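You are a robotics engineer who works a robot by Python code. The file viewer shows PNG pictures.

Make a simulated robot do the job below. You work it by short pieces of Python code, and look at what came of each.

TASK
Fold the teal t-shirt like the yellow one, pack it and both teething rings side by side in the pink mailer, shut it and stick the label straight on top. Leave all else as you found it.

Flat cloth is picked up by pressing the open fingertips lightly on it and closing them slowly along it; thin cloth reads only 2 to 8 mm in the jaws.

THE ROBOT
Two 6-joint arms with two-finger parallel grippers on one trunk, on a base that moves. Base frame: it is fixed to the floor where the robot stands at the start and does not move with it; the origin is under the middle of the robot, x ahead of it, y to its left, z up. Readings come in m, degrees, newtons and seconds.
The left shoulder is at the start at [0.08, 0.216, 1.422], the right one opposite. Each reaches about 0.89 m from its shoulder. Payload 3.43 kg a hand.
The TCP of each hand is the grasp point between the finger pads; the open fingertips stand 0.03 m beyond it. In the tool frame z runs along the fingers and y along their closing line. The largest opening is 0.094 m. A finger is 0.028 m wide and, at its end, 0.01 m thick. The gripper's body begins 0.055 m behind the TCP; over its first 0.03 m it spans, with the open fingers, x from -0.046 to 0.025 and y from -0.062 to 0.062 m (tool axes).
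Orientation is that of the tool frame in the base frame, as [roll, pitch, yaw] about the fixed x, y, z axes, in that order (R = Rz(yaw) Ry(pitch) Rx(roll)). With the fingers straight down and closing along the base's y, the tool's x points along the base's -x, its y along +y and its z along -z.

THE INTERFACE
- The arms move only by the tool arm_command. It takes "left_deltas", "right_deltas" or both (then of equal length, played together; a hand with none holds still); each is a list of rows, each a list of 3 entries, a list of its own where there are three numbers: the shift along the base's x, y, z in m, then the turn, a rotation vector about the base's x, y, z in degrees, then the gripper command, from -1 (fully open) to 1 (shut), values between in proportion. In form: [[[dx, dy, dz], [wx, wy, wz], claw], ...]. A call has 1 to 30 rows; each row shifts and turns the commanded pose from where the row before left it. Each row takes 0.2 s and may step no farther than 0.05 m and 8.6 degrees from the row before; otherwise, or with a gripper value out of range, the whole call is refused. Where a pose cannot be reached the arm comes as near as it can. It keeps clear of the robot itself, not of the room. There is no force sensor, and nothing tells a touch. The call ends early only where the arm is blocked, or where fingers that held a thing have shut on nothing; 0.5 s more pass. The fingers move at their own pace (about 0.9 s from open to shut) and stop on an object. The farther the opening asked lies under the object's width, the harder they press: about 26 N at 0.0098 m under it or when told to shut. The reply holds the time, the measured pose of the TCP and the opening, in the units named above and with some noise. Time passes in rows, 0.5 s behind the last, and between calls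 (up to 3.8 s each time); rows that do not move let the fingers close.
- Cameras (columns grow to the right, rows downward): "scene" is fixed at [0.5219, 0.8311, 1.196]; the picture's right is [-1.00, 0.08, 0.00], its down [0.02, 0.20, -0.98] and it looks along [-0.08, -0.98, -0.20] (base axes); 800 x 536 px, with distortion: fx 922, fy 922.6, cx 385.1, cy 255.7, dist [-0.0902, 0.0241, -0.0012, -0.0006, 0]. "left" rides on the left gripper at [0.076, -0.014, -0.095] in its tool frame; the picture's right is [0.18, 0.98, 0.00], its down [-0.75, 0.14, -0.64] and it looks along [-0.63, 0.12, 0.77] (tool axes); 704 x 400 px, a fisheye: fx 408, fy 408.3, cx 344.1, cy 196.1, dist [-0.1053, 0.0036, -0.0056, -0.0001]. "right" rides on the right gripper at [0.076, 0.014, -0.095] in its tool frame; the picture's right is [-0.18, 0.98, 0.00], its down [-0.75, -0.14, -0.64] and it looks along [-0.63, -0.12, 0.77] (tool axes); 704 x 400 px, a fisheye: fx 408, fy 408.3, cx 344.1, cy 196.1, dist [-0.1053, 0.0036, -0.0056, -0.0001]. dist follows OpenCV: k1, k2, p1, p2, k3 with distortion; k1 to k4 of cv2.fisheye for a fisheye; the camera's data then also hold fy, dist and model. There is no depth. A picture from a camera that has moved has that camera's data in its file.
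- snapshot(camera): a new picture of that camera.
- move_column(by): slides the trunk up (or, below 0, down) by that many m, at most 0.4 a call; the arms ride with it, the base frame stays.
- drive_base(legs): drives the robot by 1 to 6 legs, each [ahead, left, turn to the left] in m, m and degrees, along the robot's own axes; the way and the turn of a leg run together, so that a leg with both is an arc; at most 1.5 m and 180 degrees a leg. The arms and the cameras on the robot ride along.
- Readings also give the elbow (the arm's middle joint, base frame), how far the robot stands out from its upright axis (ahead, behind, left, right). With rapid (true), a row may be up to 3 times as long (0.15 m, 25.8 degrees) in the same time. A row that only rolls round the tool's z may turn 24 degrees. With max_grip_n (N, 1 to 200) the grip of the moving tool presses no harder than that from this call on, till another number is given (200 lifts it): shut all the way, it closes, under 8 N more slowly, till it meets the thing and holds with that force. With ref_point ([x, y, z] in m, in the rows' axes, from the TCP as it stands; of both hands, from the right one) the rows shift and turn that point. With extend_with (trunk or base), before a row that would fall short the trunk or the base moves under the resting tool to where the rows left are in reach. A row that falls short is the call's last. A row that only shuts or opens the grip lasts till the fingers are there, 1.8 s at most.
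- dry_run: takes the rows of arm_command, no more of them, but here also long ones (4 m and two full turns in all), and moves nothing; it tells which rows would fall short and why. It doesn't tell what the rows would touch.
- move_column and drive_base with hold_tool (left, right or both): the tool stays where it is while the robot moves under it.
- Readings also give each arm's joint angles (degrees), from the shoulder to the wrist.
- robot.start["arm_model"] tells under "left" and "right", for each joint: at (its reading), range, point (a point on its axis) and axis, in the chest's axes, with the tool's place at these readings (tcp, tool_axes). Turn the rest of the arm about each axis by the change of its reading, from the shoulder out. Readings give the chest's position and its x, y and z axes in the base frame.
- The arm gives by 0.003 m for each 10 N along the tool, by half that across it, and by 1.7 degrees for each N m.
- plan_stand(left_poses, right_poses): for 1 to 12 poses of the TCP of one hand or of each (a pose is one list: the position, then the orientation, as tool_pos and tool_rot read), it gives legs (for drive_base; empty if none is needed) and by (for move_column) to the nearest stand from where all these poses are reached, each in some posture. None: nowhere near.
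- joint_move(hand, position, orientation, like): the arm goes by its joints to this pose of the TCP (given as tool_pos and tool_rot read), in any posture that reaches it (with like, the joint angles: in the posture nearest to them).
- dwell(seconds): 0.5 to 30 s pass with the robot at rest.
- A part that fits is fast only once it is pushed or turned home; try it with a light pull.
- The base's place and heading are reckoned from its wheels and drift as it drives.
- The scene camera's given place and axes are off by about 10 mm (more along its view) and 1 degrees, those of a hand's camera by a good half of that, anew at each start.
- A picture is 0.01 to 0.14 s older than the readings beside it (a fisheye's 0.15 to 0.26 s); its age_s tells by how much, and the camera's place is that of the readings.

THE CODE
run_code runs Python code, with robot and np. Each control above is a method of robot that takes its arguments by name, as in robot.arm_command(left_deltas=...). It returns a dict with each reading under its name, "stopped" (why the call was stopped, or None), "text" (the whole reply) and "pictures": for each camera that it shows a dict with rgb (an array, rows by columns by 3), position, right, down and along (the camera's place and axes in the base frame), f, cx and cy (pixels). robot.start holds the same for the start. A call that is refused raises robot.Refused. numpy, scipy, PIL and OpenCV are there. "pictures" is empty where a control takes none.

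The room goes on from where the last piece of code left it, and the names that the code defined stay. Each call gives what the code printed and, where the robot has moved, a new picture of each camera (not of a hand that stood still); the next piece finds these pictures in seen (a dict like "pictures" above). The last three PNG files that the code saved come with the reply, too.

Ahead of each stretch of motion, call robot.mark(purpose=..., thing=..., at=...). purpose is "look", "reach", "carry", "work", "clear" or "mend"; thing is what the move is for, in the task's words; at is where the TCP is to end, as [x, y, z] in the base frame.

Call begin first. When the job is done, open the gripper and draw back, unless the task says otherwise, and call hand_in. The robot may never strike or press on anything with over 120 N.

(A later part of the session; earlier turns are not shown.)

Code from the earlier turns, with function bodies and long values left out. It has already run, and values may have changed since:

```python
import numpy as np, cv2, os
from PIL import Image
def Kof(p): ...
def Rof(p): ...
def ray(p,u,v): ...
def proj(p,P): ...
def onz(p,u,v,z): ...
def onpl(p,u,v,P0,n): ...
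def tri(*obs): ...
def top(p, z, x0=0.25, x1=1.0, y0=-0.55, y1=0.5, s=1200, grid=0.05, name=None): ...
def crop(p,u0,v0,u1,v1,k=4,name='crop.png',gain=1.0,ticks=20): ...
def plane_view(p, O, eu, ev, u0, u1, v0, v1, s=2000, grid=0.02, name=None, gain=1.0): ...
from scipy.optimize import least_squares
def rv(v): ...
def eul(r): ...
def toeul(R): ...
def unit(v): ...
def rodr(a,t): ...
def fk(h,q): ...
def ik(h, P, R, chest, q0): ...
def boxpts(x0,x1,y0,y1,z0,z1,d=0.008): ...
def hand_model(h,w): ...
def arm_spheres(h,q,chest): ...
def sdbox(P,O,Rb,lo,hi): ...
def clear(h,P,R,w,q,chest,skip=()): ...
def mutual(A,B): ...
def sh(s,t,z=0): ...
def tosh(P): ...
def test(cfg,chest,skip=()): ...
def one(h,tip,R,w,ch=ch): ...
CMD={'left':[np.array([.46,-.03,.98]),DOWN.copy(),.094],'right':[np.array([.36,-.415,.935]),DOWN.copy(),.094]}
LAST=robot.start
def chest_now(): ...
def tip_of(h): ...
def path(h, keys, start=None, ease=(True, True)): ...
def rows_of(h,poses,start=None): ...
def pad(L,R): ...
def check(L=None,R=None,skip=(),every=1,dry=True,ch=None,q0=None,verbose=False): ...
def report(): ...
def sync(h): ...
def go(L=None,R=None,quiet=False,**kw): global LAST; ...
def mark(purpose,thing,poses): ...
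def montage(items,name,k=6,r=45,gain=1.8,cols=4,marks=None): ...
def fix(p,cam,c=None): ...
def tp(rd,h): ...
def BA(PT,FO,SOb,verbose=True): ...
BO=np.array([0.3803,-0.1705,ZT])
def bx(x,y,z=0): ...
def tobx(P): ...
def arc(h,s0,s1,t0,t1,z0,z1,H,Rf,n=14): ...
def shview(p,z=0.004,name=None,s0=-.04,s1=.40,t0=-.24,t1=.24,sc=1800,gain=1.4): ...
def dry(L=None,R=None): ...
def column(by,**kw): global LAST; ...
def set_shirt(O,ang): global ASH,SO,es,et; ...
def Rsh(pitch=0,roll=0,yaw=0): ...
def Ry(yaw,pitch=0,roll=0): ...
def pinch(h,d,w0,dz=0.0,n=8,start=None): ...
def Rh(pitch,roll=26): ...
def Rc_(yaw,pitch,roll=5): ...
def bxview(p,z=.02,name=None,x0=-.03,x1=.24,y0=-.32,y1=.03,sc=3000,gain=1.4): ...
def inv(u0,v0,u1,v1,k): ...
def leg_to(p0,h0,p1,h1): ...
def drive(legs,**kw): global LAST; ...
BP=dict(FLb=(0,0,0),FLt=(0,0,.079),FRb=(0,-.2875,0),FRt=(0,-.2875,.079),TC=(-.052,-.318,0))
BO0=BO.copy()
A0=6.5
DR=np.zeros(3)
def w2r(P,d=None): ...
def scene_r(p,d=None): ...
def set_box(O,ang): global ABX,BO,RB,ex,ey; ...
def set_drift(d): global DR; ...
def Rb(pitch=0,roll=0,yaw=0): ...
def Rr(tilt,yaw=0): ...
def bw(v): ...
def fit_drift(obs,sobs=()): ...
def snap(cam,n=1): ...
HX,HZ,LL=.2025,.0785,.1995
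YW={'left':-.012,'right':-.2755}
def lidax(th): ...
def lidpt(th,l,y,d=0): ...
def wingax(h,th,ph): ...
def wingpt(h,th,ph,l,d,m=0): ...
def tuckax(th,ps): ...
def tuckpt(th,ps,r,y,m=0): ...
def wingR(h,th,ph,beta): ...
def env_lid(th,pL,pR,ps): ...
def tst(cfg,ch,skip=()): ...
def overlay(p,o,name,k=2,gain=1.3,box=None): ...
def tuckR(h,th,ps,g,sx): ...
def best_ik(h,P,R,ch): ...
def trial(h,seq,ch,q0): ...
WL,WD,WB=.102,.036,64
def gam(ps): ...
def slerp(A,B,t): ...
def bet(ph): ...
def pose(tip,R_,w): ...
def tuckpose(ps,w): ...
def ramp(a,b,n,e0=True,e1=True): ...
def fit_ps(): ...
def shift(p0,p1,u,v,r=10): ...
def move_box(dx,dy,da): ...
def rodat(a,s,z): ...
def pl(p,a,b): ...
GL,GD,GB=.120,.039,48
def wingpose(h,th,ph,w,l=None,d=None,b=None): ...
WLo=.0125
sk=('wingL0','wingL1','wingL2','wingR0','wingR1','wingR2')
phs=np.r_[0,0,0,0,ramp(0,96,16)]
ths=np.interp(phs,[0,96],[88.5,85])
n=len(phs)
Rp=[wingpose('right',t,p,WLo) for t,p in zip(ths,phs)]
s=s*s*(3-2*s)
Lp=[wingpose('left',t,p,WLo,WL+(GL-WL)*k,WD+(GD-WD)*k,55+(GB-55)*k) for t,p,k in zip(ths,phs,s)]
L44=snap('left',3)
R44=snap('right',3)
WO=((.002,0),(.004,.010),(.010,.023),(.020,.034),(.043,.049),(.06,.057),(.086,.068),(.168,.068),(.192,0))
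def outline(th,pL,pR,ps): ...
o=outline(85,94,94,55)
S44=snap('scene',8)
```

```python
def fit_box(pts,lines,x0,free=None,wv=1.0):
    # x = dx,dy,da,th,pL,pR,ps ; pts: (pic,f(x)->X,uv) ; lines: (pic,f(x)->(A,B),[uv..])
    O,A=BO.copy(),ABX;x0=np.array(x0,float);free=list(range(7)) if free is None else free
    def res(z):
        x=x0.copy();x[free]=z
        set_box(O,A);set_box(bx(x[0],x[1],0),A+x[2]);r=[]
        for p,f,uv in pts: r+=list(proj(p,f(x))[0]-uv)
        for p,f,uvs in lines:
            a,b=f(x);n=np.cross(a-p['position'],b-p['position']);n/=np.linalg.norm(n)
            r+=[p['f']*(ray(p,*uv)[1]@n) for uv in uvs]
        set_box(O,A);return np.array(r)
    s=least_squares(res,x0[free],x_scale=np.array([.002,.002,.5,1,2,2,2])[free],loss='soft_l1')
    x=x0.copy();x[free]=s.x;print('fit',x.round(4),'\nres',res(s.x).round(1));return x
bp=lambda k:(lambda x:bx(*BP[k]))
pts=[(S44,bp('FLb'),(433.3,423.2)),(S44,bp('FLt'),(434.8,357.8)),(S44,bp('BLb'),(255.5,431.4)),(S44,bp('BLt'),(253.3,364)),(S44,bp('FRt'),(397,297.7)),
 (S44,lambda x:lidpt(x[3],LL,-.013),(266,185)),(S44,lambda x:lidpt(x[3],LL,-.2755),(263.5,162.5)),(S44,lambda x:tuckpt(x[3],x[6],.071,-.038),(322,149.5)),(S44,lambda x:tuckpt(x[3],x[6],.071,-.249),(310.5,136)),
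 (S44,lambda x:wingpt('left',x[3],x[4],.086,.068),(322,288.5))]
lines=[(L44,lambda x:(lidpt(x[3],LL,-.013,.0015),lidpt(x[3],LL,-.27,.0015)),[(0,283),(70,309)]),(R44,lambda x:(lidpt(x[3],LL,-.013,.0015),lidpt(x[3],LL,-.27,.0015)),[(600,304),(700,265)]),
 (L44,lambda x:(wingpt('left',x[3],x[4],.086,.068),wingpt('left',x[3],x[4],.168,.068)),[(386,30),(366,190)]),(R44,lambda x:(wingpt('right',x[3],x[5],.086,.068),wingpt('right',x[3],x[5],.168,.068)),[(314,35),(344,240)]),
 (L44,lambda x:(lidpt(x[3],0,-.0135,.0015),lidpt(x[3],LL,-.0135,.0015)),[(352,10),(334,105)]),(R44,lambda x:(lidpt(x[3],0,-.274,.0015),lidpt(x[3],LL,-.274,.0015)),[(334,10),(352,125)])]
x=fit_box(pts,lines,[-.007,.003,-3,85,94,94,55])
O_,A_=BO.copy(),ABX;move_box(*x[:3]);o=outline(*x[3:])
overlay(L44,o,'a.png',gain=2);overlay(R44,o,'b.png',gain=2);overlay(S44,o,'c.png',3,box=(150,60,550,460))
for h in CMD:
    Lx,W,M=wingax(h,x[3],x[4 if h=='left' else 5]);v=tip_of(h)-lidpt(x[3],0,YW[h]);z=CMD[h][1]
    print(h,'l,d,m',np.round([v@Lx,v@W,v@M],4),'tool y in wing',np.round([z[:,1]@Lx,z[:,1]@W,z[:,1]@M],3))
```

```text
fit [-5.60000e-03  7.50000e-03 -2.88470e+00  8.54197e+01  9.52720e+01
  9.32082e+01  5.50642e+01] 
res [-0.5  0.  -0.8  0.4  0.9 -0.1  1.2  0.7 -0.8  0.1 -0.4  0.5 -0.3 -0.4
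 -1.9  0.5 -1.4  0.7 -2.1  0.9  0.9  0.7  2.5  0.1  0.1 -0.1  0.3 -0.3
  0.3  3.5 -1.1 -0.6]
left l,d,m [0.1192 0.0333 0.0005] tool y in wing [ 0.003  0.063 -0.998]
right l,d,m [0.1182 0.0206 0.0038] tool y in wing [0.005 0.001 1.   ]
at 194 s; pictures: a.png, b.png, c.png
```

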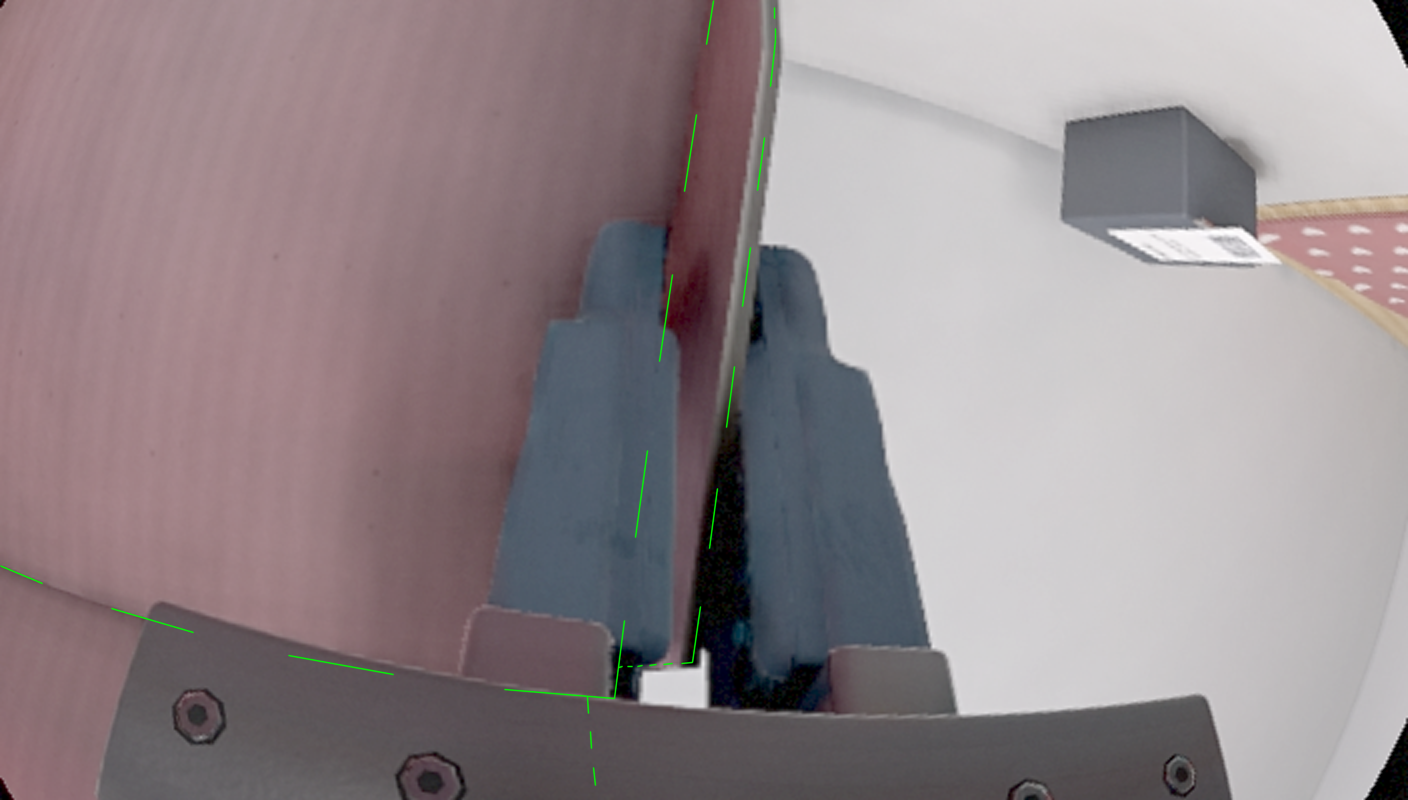

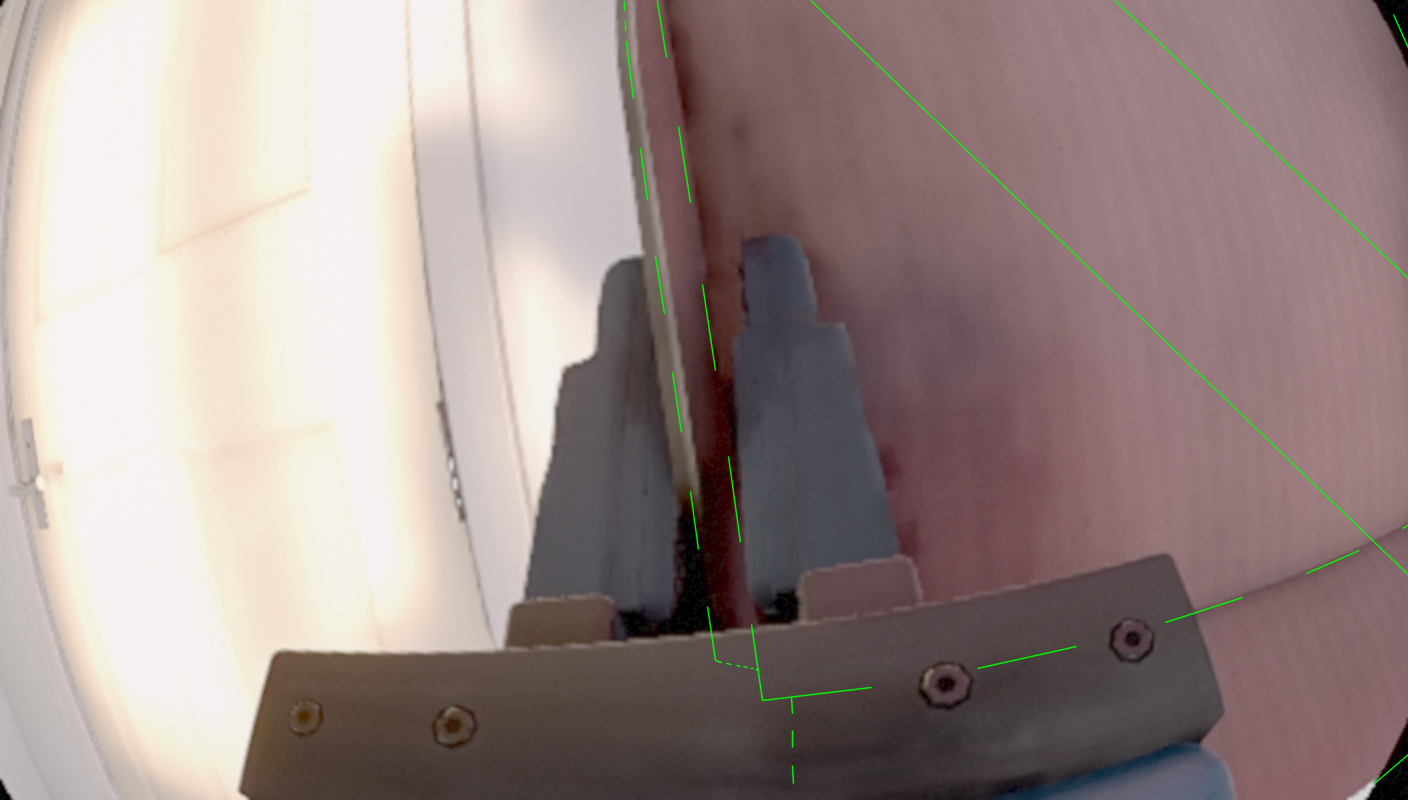

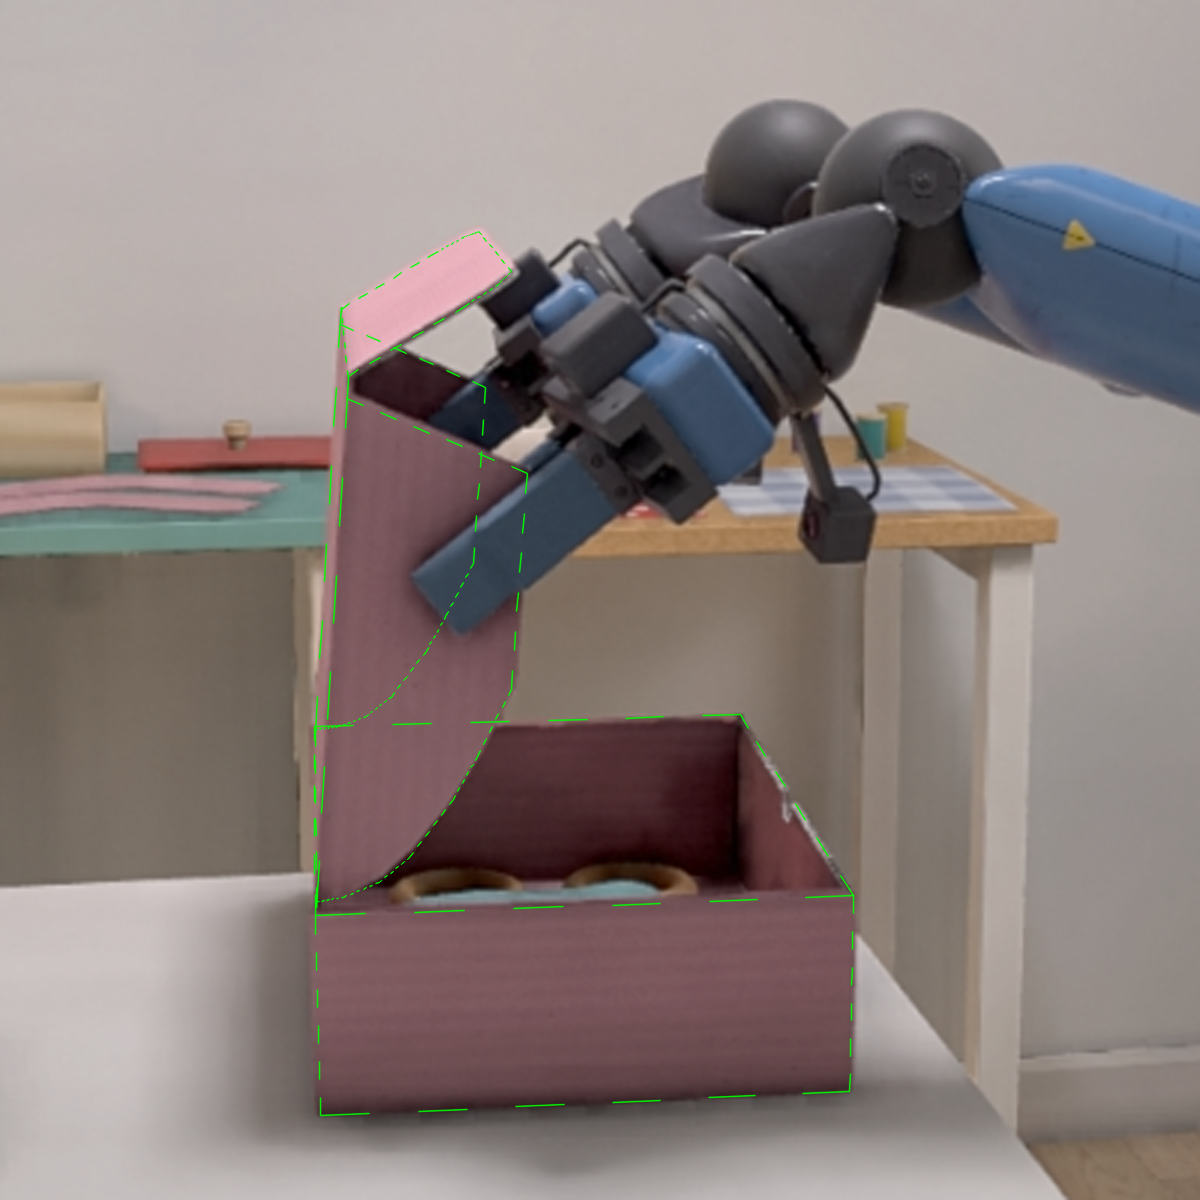

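```python
def hand_model(h,w):
    sy=-1 if h=='left' else 1
    fing=np.vstack([boxpts(-.014,.014,w/2,w/2+.01,0.0,.03),boxpts(-.014,.014,-w/2-.01,-w/2,0.0,.03),
      boxpts(-.015,.015,w/2,w/2+.015,-.055,0),boxpts(-.015,.015,-w/2-.015,-w/2,-.055,0)])
    al=np.array([-.63,-.12*sy,.77]);ri=np.array([-.18*sy,.98,0]);dn=np.cross(al,ri)
    cam=np.array([.076,.014*sy,-.095])+boxpts(-.016,.016,-.016,.016,-.03,.002)@np.stack([ri,dn,al])
    body=np.vstack([boxpts(-.025,.025,-.062,.062,-.11,-.055),boxpts(-.046,-.025,-.025,.025,-.108,-.064),cam,boxpts(.03,.08,sy*.014-.008,sy*.014+.008,-.15,-.125)])
    return fing,body
# check the hand model against the scene picture
im=crop(S44,270,90,480,280,5,None,1.5,0)
for h,col in(('left',(0,255,0)),):
    f,b=hand_model(h,.0125);X=np.vstack([f,b])@CMD[h][1].T+CMD[h][0]
    for u,v in proj(S44,X): cv2.circle(im,(int((u-270+.5)*5),int((v-90+.5)*5)),1,col,-1)
Image.fromarray(im).save('a.png')
B1=(BO.copy(),ABX);B2=(w2r(BO0)+.006*rv([0,0,A0+DR[2]])[:,0],A0+DR[2])
GP={'left':(.119,.033),'right':(.118,.0206)}
def wp2(h,th,ph,w,s):
    set_box(B1[0]+(B2[0]-B1[0])*s,B1[1]+(B2[1]-B1[1])*s)
    p=pose(wingpt(h,th,ph,*GP[h],.0008),wingR(h,th,ph,GB),w);set_box(*B1);return p
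THE=53.5
ths=np.r_[85.4,85.4,85.4,ramp(85.4,THE,9)];ss=np.r_[0,0,0,ramp(0,1,9)]
Lp=[wp2('left',t,95,0,s) for t,s in zip(ths,ss)];Rp=[wp2('right',t,95,0,s) for t,s in zip(ths,ss)]
set_box(*B2);move_box(0,0,0);env_lid(THE,95,95,55)
check(Lp[-3:],Rp[-3:],skip=sk,dry=False,verbose=True)
set_box(*B1);move_box(0,0,0)
check(Lp,Rp,skip=sk+('lid','tuck','tuck2'),every=3)
```

```text
left max step 0.063 m 26.1 deg 3 rows
right max step 0.051 m 26.1 deg 3 rows
0 left [-20. -12.   0.  98. -72. -24.  78.] 0.0 tuck2 0.005
0 right [-22. -10.   0.  97. -72. -28.  78.] 0.0 tuck2 -0.001
1 left [-21. -12.   0.  94. -88. -24.  94.] 0.0 lid 0.017
1 right [-22. -10.   0.  94. -85. -26.  91.] 0.0 lid 0.005
2 left [-21. -12.   0.  92. -98. -25. 104.] 0.0 wallF 0.014
2 right [-22. -10.   0.  92. -95. -26. 101.] 0.0 wallF 0.006
{'left': {'err': (0.0, 2), 'mar': (49, 0), 'clr': (0.005, 'tuck2', 0)}, 'right': {'err': (0.0, 2), 'mar': (50, 0), 'clr': (-0.001, 'tuck2', 0)}} mutual (0.114, 0) end q {'left': [-21.0, -12.0, 0.0, 92.0, -98.0, -25.0, 104.0], 'right': [-22.0, -10.0, 0.0, 92.0, -95.0, -26.0, 101.0]}
left max step 0.011 m 4.5 deg 12 rows
right max step 0.009 m 4.5 deg 12 rows
{'left': {'err': (0.0, 11), 'mar': (38, 3), 'clr': (0.003, 'wallF', 11)}, 'right': {'err': (0.0, 11), 'mar': (40, 0), 'clr': (0.0, 'wallF', 11)}} mutual (0.114, 0) end q {'left': [-21.0, -12.0, 0.0, 92.0, -98.0, -25.0, 104.0], 'right': [-22.0, -10.0, 0.0, 92.0, -95.0, -26.0, 101.0]}
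DRY: every row is in reach
at 194 s; pictures: scene, a.png
```

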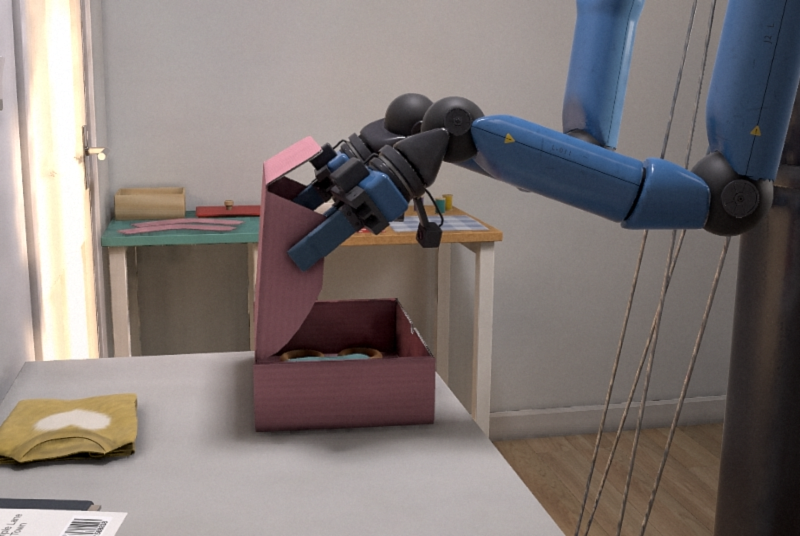

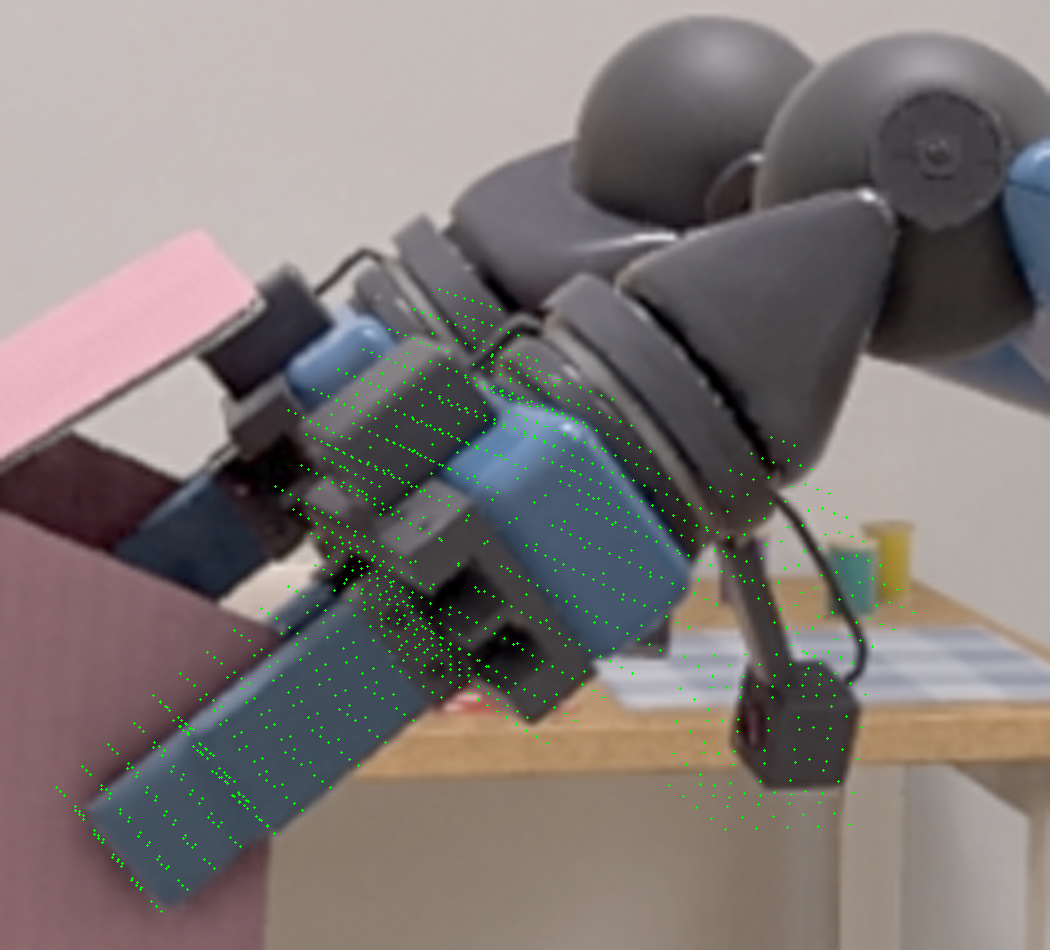

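```python
THE=52
ths=np.r_[85.4,85.4,85.4,85.4,ramp(85.4,THE,10)];ss=np.r_[0,0,0,0,ramp(0,1,10)]
Lp=[wp2('left',t,95,0,s) for t,s in zip(ths,ss)];Rp=[wp2('right',t,95,0,s) for t,s in zip(ths,ss)]
check(Lp,Rp,skip=sk+('lid','tuck','tuck2','wallF'),every=4)
mark('work','pink mailer: lower the lid, wings inside the walls',Rp)
ok=go(Lp,Rp,max_grip_n=12)
set_box(*B2);move_box(0,0,0);env_lid(THE,95,95,55)
L45=snap('left',3);R45=snap('right',3);S45=snap('scene',6)
o=outline(THE,95,95,55)
overlay(L45,o,'a.png',gain=2);overlay(R45,o,'b.png',gain=2);overlay(S45,o,'c.png',4,gain=1.6,box=(220,170,550,450))
```

```text
left max step 0.010 m 4.2 deg 14 rows
right max step 0.009 m 4.2 deg 14 rows
{'left': {'err': (0.0, 13), 'mar': (38, 4), 'clr': (0.029, 'wallL', 12)}, 'right': {'err': (0.0, 13), 'mar': (40, 0), 'clr': (0.011, 'wallR', 13)}} mutual (0.114, 0) end q {'left': [-21.0, -12.0, 0.0, 90.0, -105.0, -26.0, 111.0], 'right': [-23.0, -10.0, 0.0, 90.0, -101.0, -27.0, 107.0]}
DRY: every row is in reach
left tip [ 0.4832 -0.1771  0.9518] err mm [-0.7  0.4 -0.3] deg [-0.1 -0.2  0.2] w 0.0069 q [-21.5, -11.8, 0.0, 90.1, -105.0, -26.2, 111.8]
right tip [ 0.525  -0.4317  0.9586] err mm [-0.8 -0.1 -0.4] deg [-0.2 -0.2  0.2] w 0.0067 q [-22.6, -10.2, 0.0, 89.9, -101.9, -26.9, 108.0]
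t 197.4 chest [-0.0568, -0.38, 1.4307] stopped None
at 198 s; pictures: scene, right, left, a.png, b.png, c.png
```

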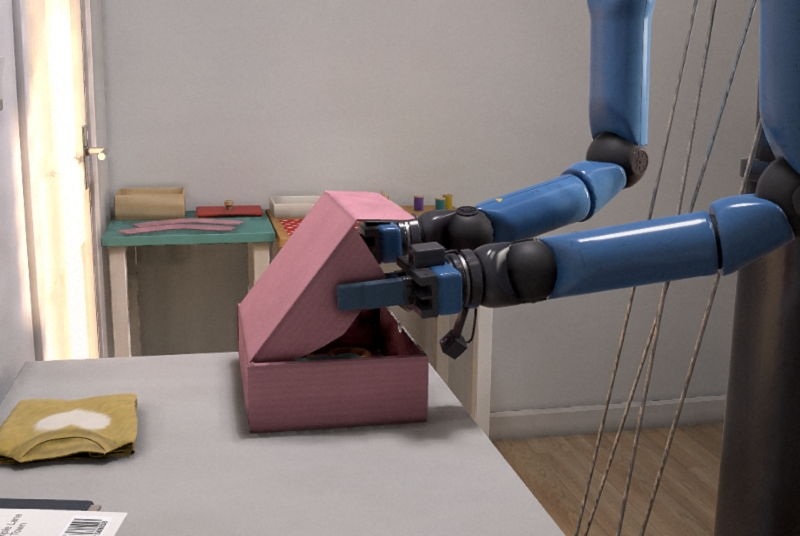

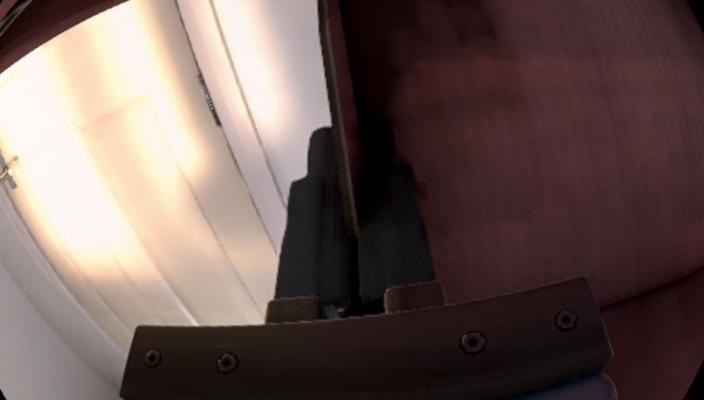

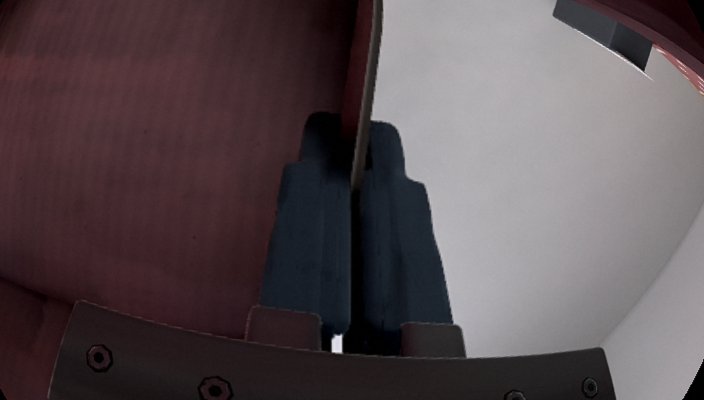

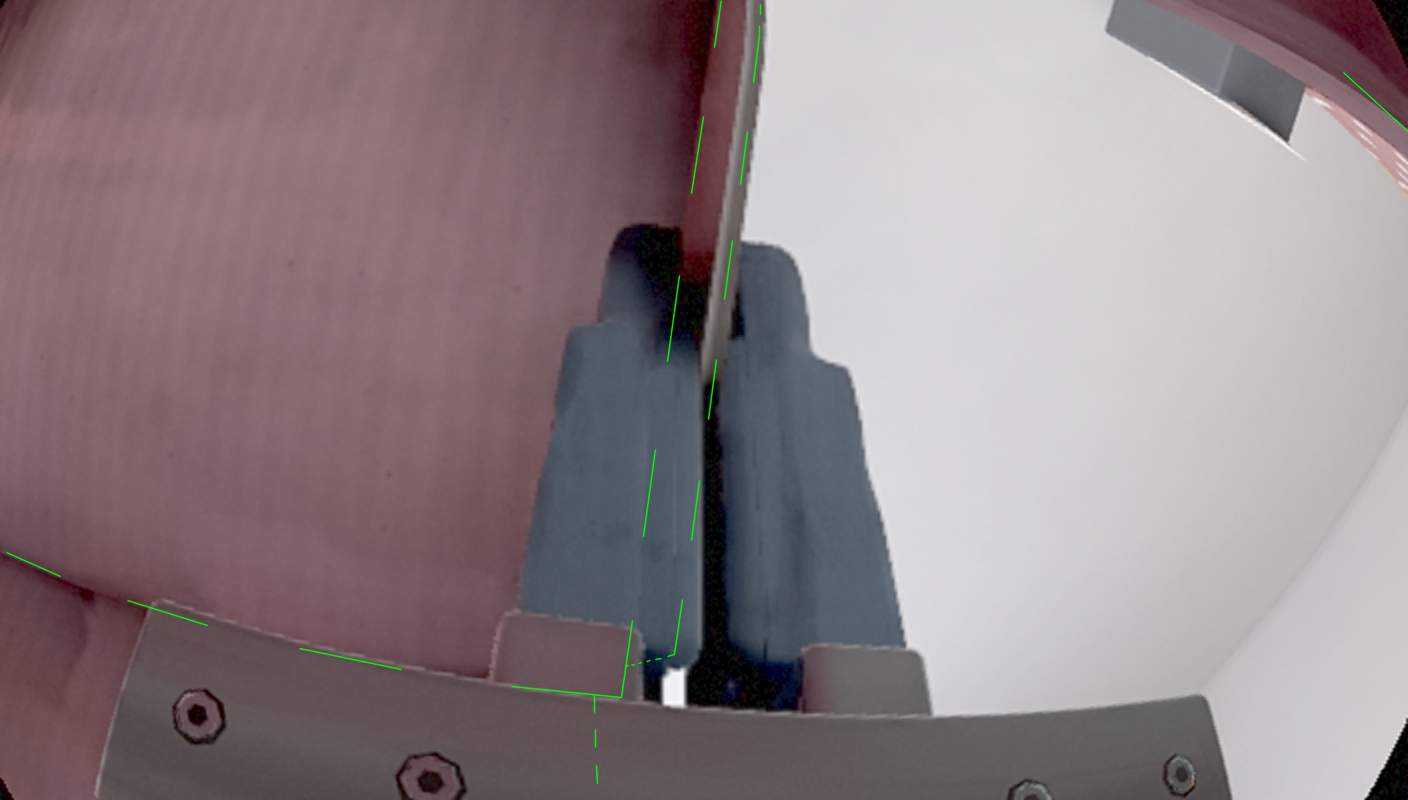

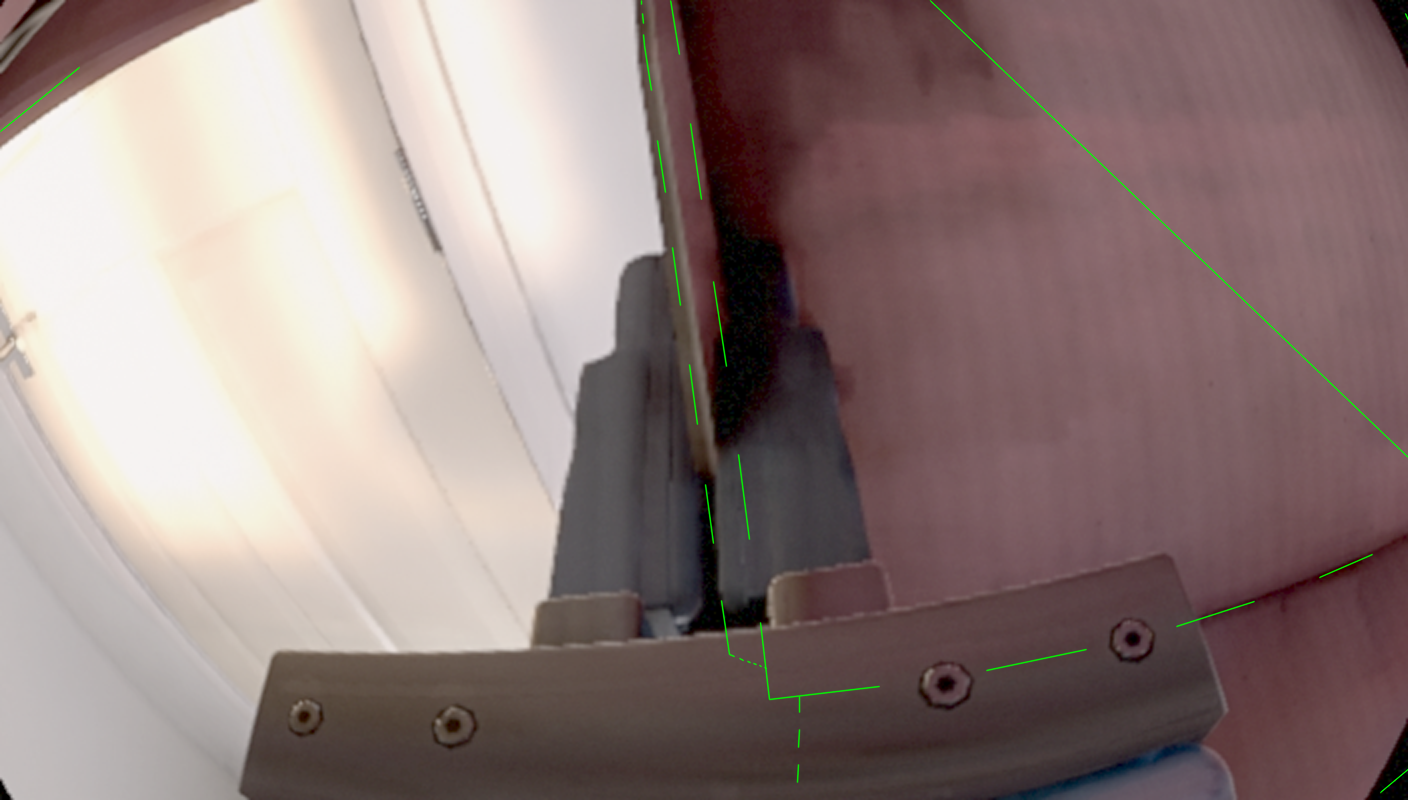

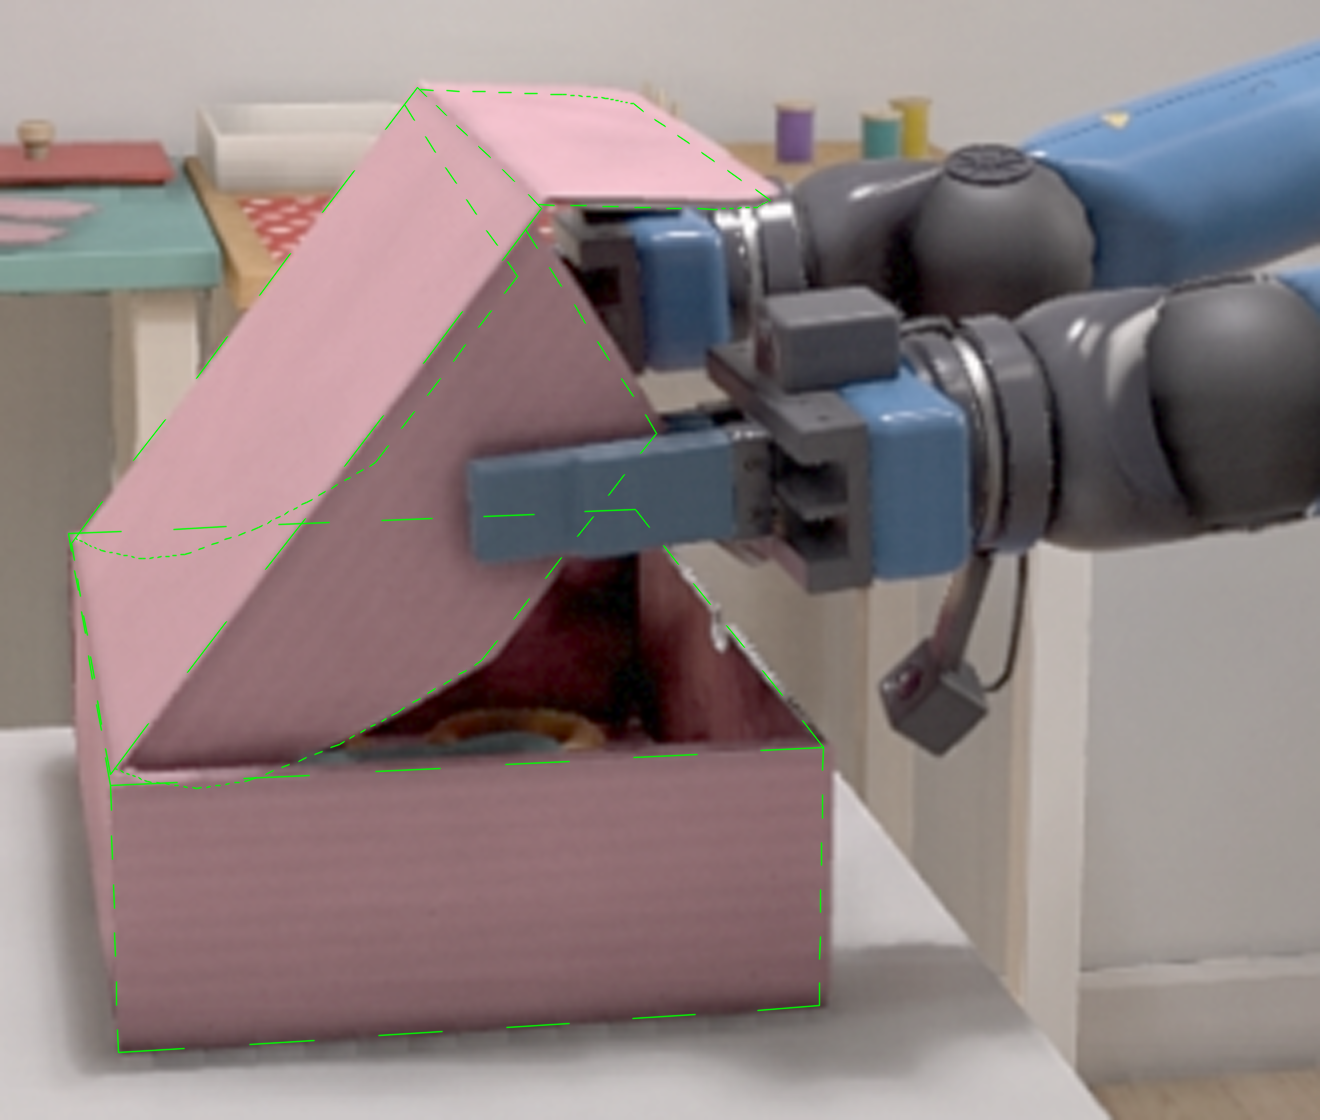

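```python
P,R_,w=CMD['right'];Rp=[(P-.002*k*R_[:,2],R_,ww) for k,ww in enumerate((.02,.034,.034))]
mark('clear','pink mailer: let go of the right wing',Rp)
ok=go(None,Rp)
R46=snap('right',4);S46=snap('scene',6)
overlay(R46,outline(THE,95,89,55),'b.png',gain=2)
montage([(S46,427,420),(S46,428,356),(S46,250,432),(S46,248,365),(S46,354,221),(S46,325,192),(S46,413,219),(S46,240,304)],'a.png',k=11,r=16,gain=1.8)
```

```text
left tip [ 0.4833 -0.1774  0.9519] err mm [-0.6  0.2 -0.1] deg [-0.1  0.1  0.1] w 0.0069 q [-21.5, -11.9, 0.0, 90.4, -104.1, -26.0, 110.7]
right tip [ 0.5215 -0.4317  0.9572] err mm [-0.3 -0.  -2. ] deg [-0.2 -0.1  0.3] w 0.034 q [-22.9, -10.7, 0.0, 90.2, -102.0, -27.1, 108.3]
t 198.6 chest [-0.0567, -0.3799, 1.4307] stopped None
at 199 s; pictures: scene, right, b.png, a.png
```

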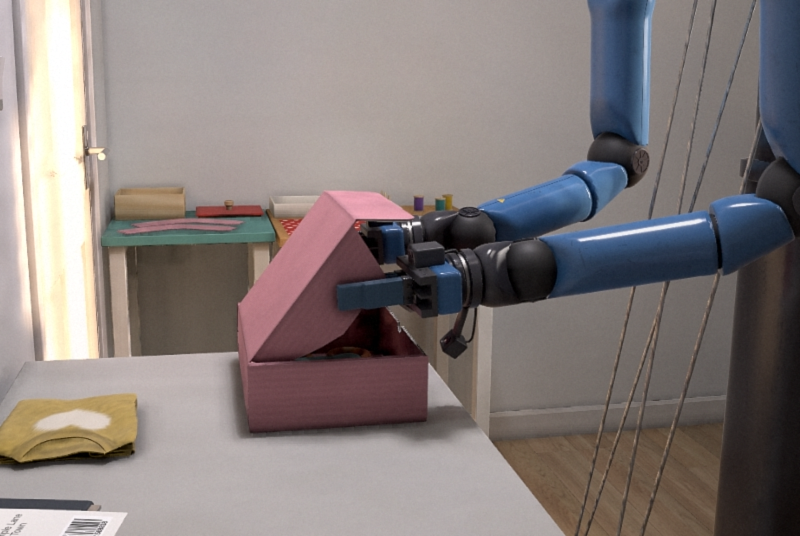

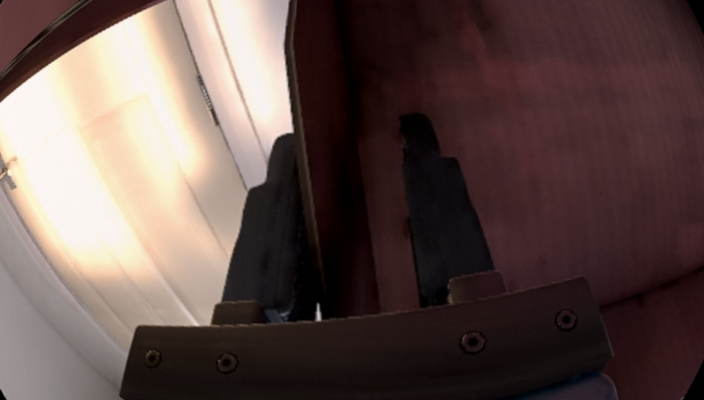

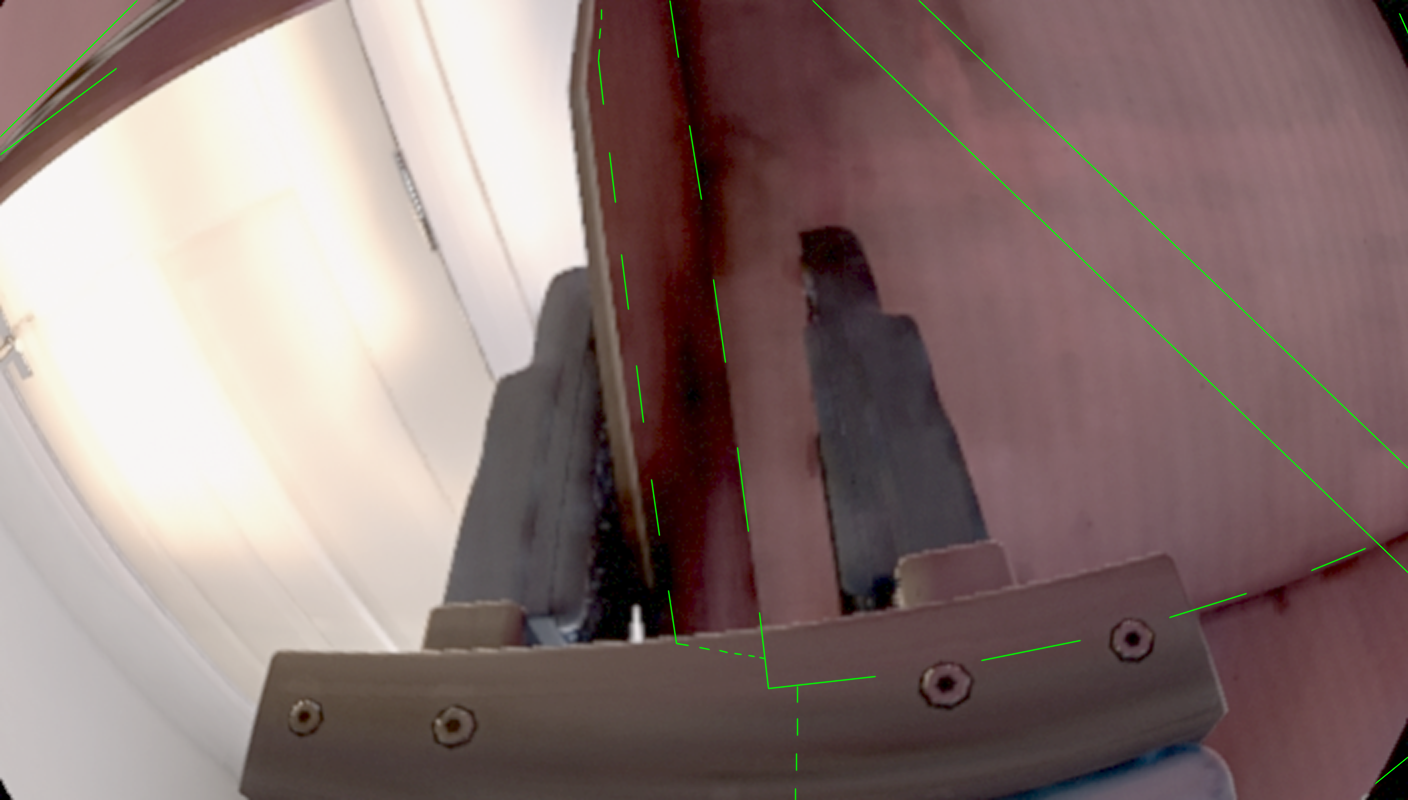

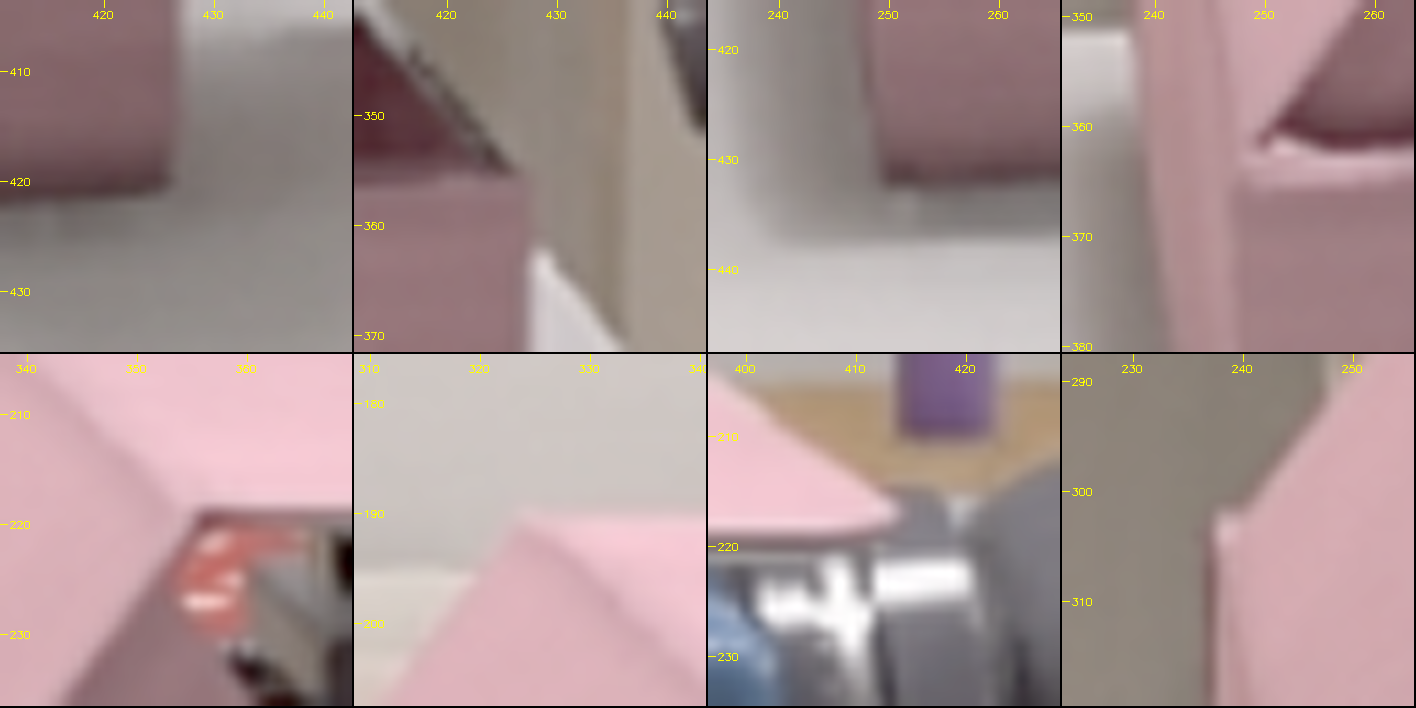

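```python
pts=[(S46,bp('FLb'),(426.3,420.8)),(S46,bp('FLt'),(427.5,355.7)),(S46,bp('BLb'),(249.3,432.6)),(S46,bp('BLt'),(247.3,365.3)),(S46,bp('BRt'),(237.4,302)),
 (S46,lambda x:lidpt(x[3],LL,-.013),(355,219.7)),(S46,lambda x:lidpt(x[3],LL,-.2755),(323.8,190.8)),(S46,lambda x:tuckpt(x[3],x[6],.071,-.038),(413.7,217.6))]
lines=[(R46,lambda x:(lidpt(x[3],LL,-.013,.0015),lidpt(x[3],LL,-.27,.0015)),[(602,305),(700,269)]),(L45,lambda x:(lidpt(x[3],LL,-.013,.0015),lidpt(x[3],LL,-.27,.0015)),[(0,277),(70,306)]),
 (R46,lambda x:(wingpt('right',x[3],x[5],.086,.068),wingpt('right',x[3],x[5],.168,.068)),[(289.5,50),(321,265)]),
 (L45,lambda x:(wingpt('left',x[3],x[4],.086,.068),wingpt('left',x[3],x[4],.168,.068)),[(377,30),(357,170)]),
 (L45,lambda x:(lidpt(x[3],0,-.0135,.0015),lidpt(x[3],LL,-.0135,.0015)),[(356,10),(343,105)])]
x=fit_box(pts,lines,[0,0,0,52,95,87,55])
move_box(*x[:3]);X46=x
def edge_in_tool(p,h,uv,th,P,R_):
    o,dv=ray(p,*uv);Lx,N=lidax(th);t=(lidpt(th,0,0,.068)-o)@N/(dv@N);return R_.T@(o+t*dv-P)
P,R_=np.array(LAST['right_tool_pos']),CMD['right'][1]
print([edge_in_tool(R46,'right',uv,x[3],P,R_).round(4) for uv in((289.5,50),(321,265))])
crop(R46,250,120,400,330,6,'a.png',2.6,20);crop(R44,270,120,420,330,6,'b.png',2.6,20)
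```

```text
fit [-1.90000e-03  2.00000e-04  3.39000e-02  5.25203e+01  9.55710e+01
  8.65973e+01  5.45426e+01] 
res [-0.5  0.1 -0.6  0.5  1.5  0.1  1.5  0.6  0.5  0.8  0.2  0.7  0.3 -0.2
 -1.2 -0.   0.9 -1.4  0.3 -0.8  2.1 -1.5 -0.5  0.4  0.8 -0.9]
[array([ 0.0488, -0.0111,  0.0163]), array([ 0.0038, -0.01  , -0.0236])]
at 199 s; pictures: a.png, b.png
```

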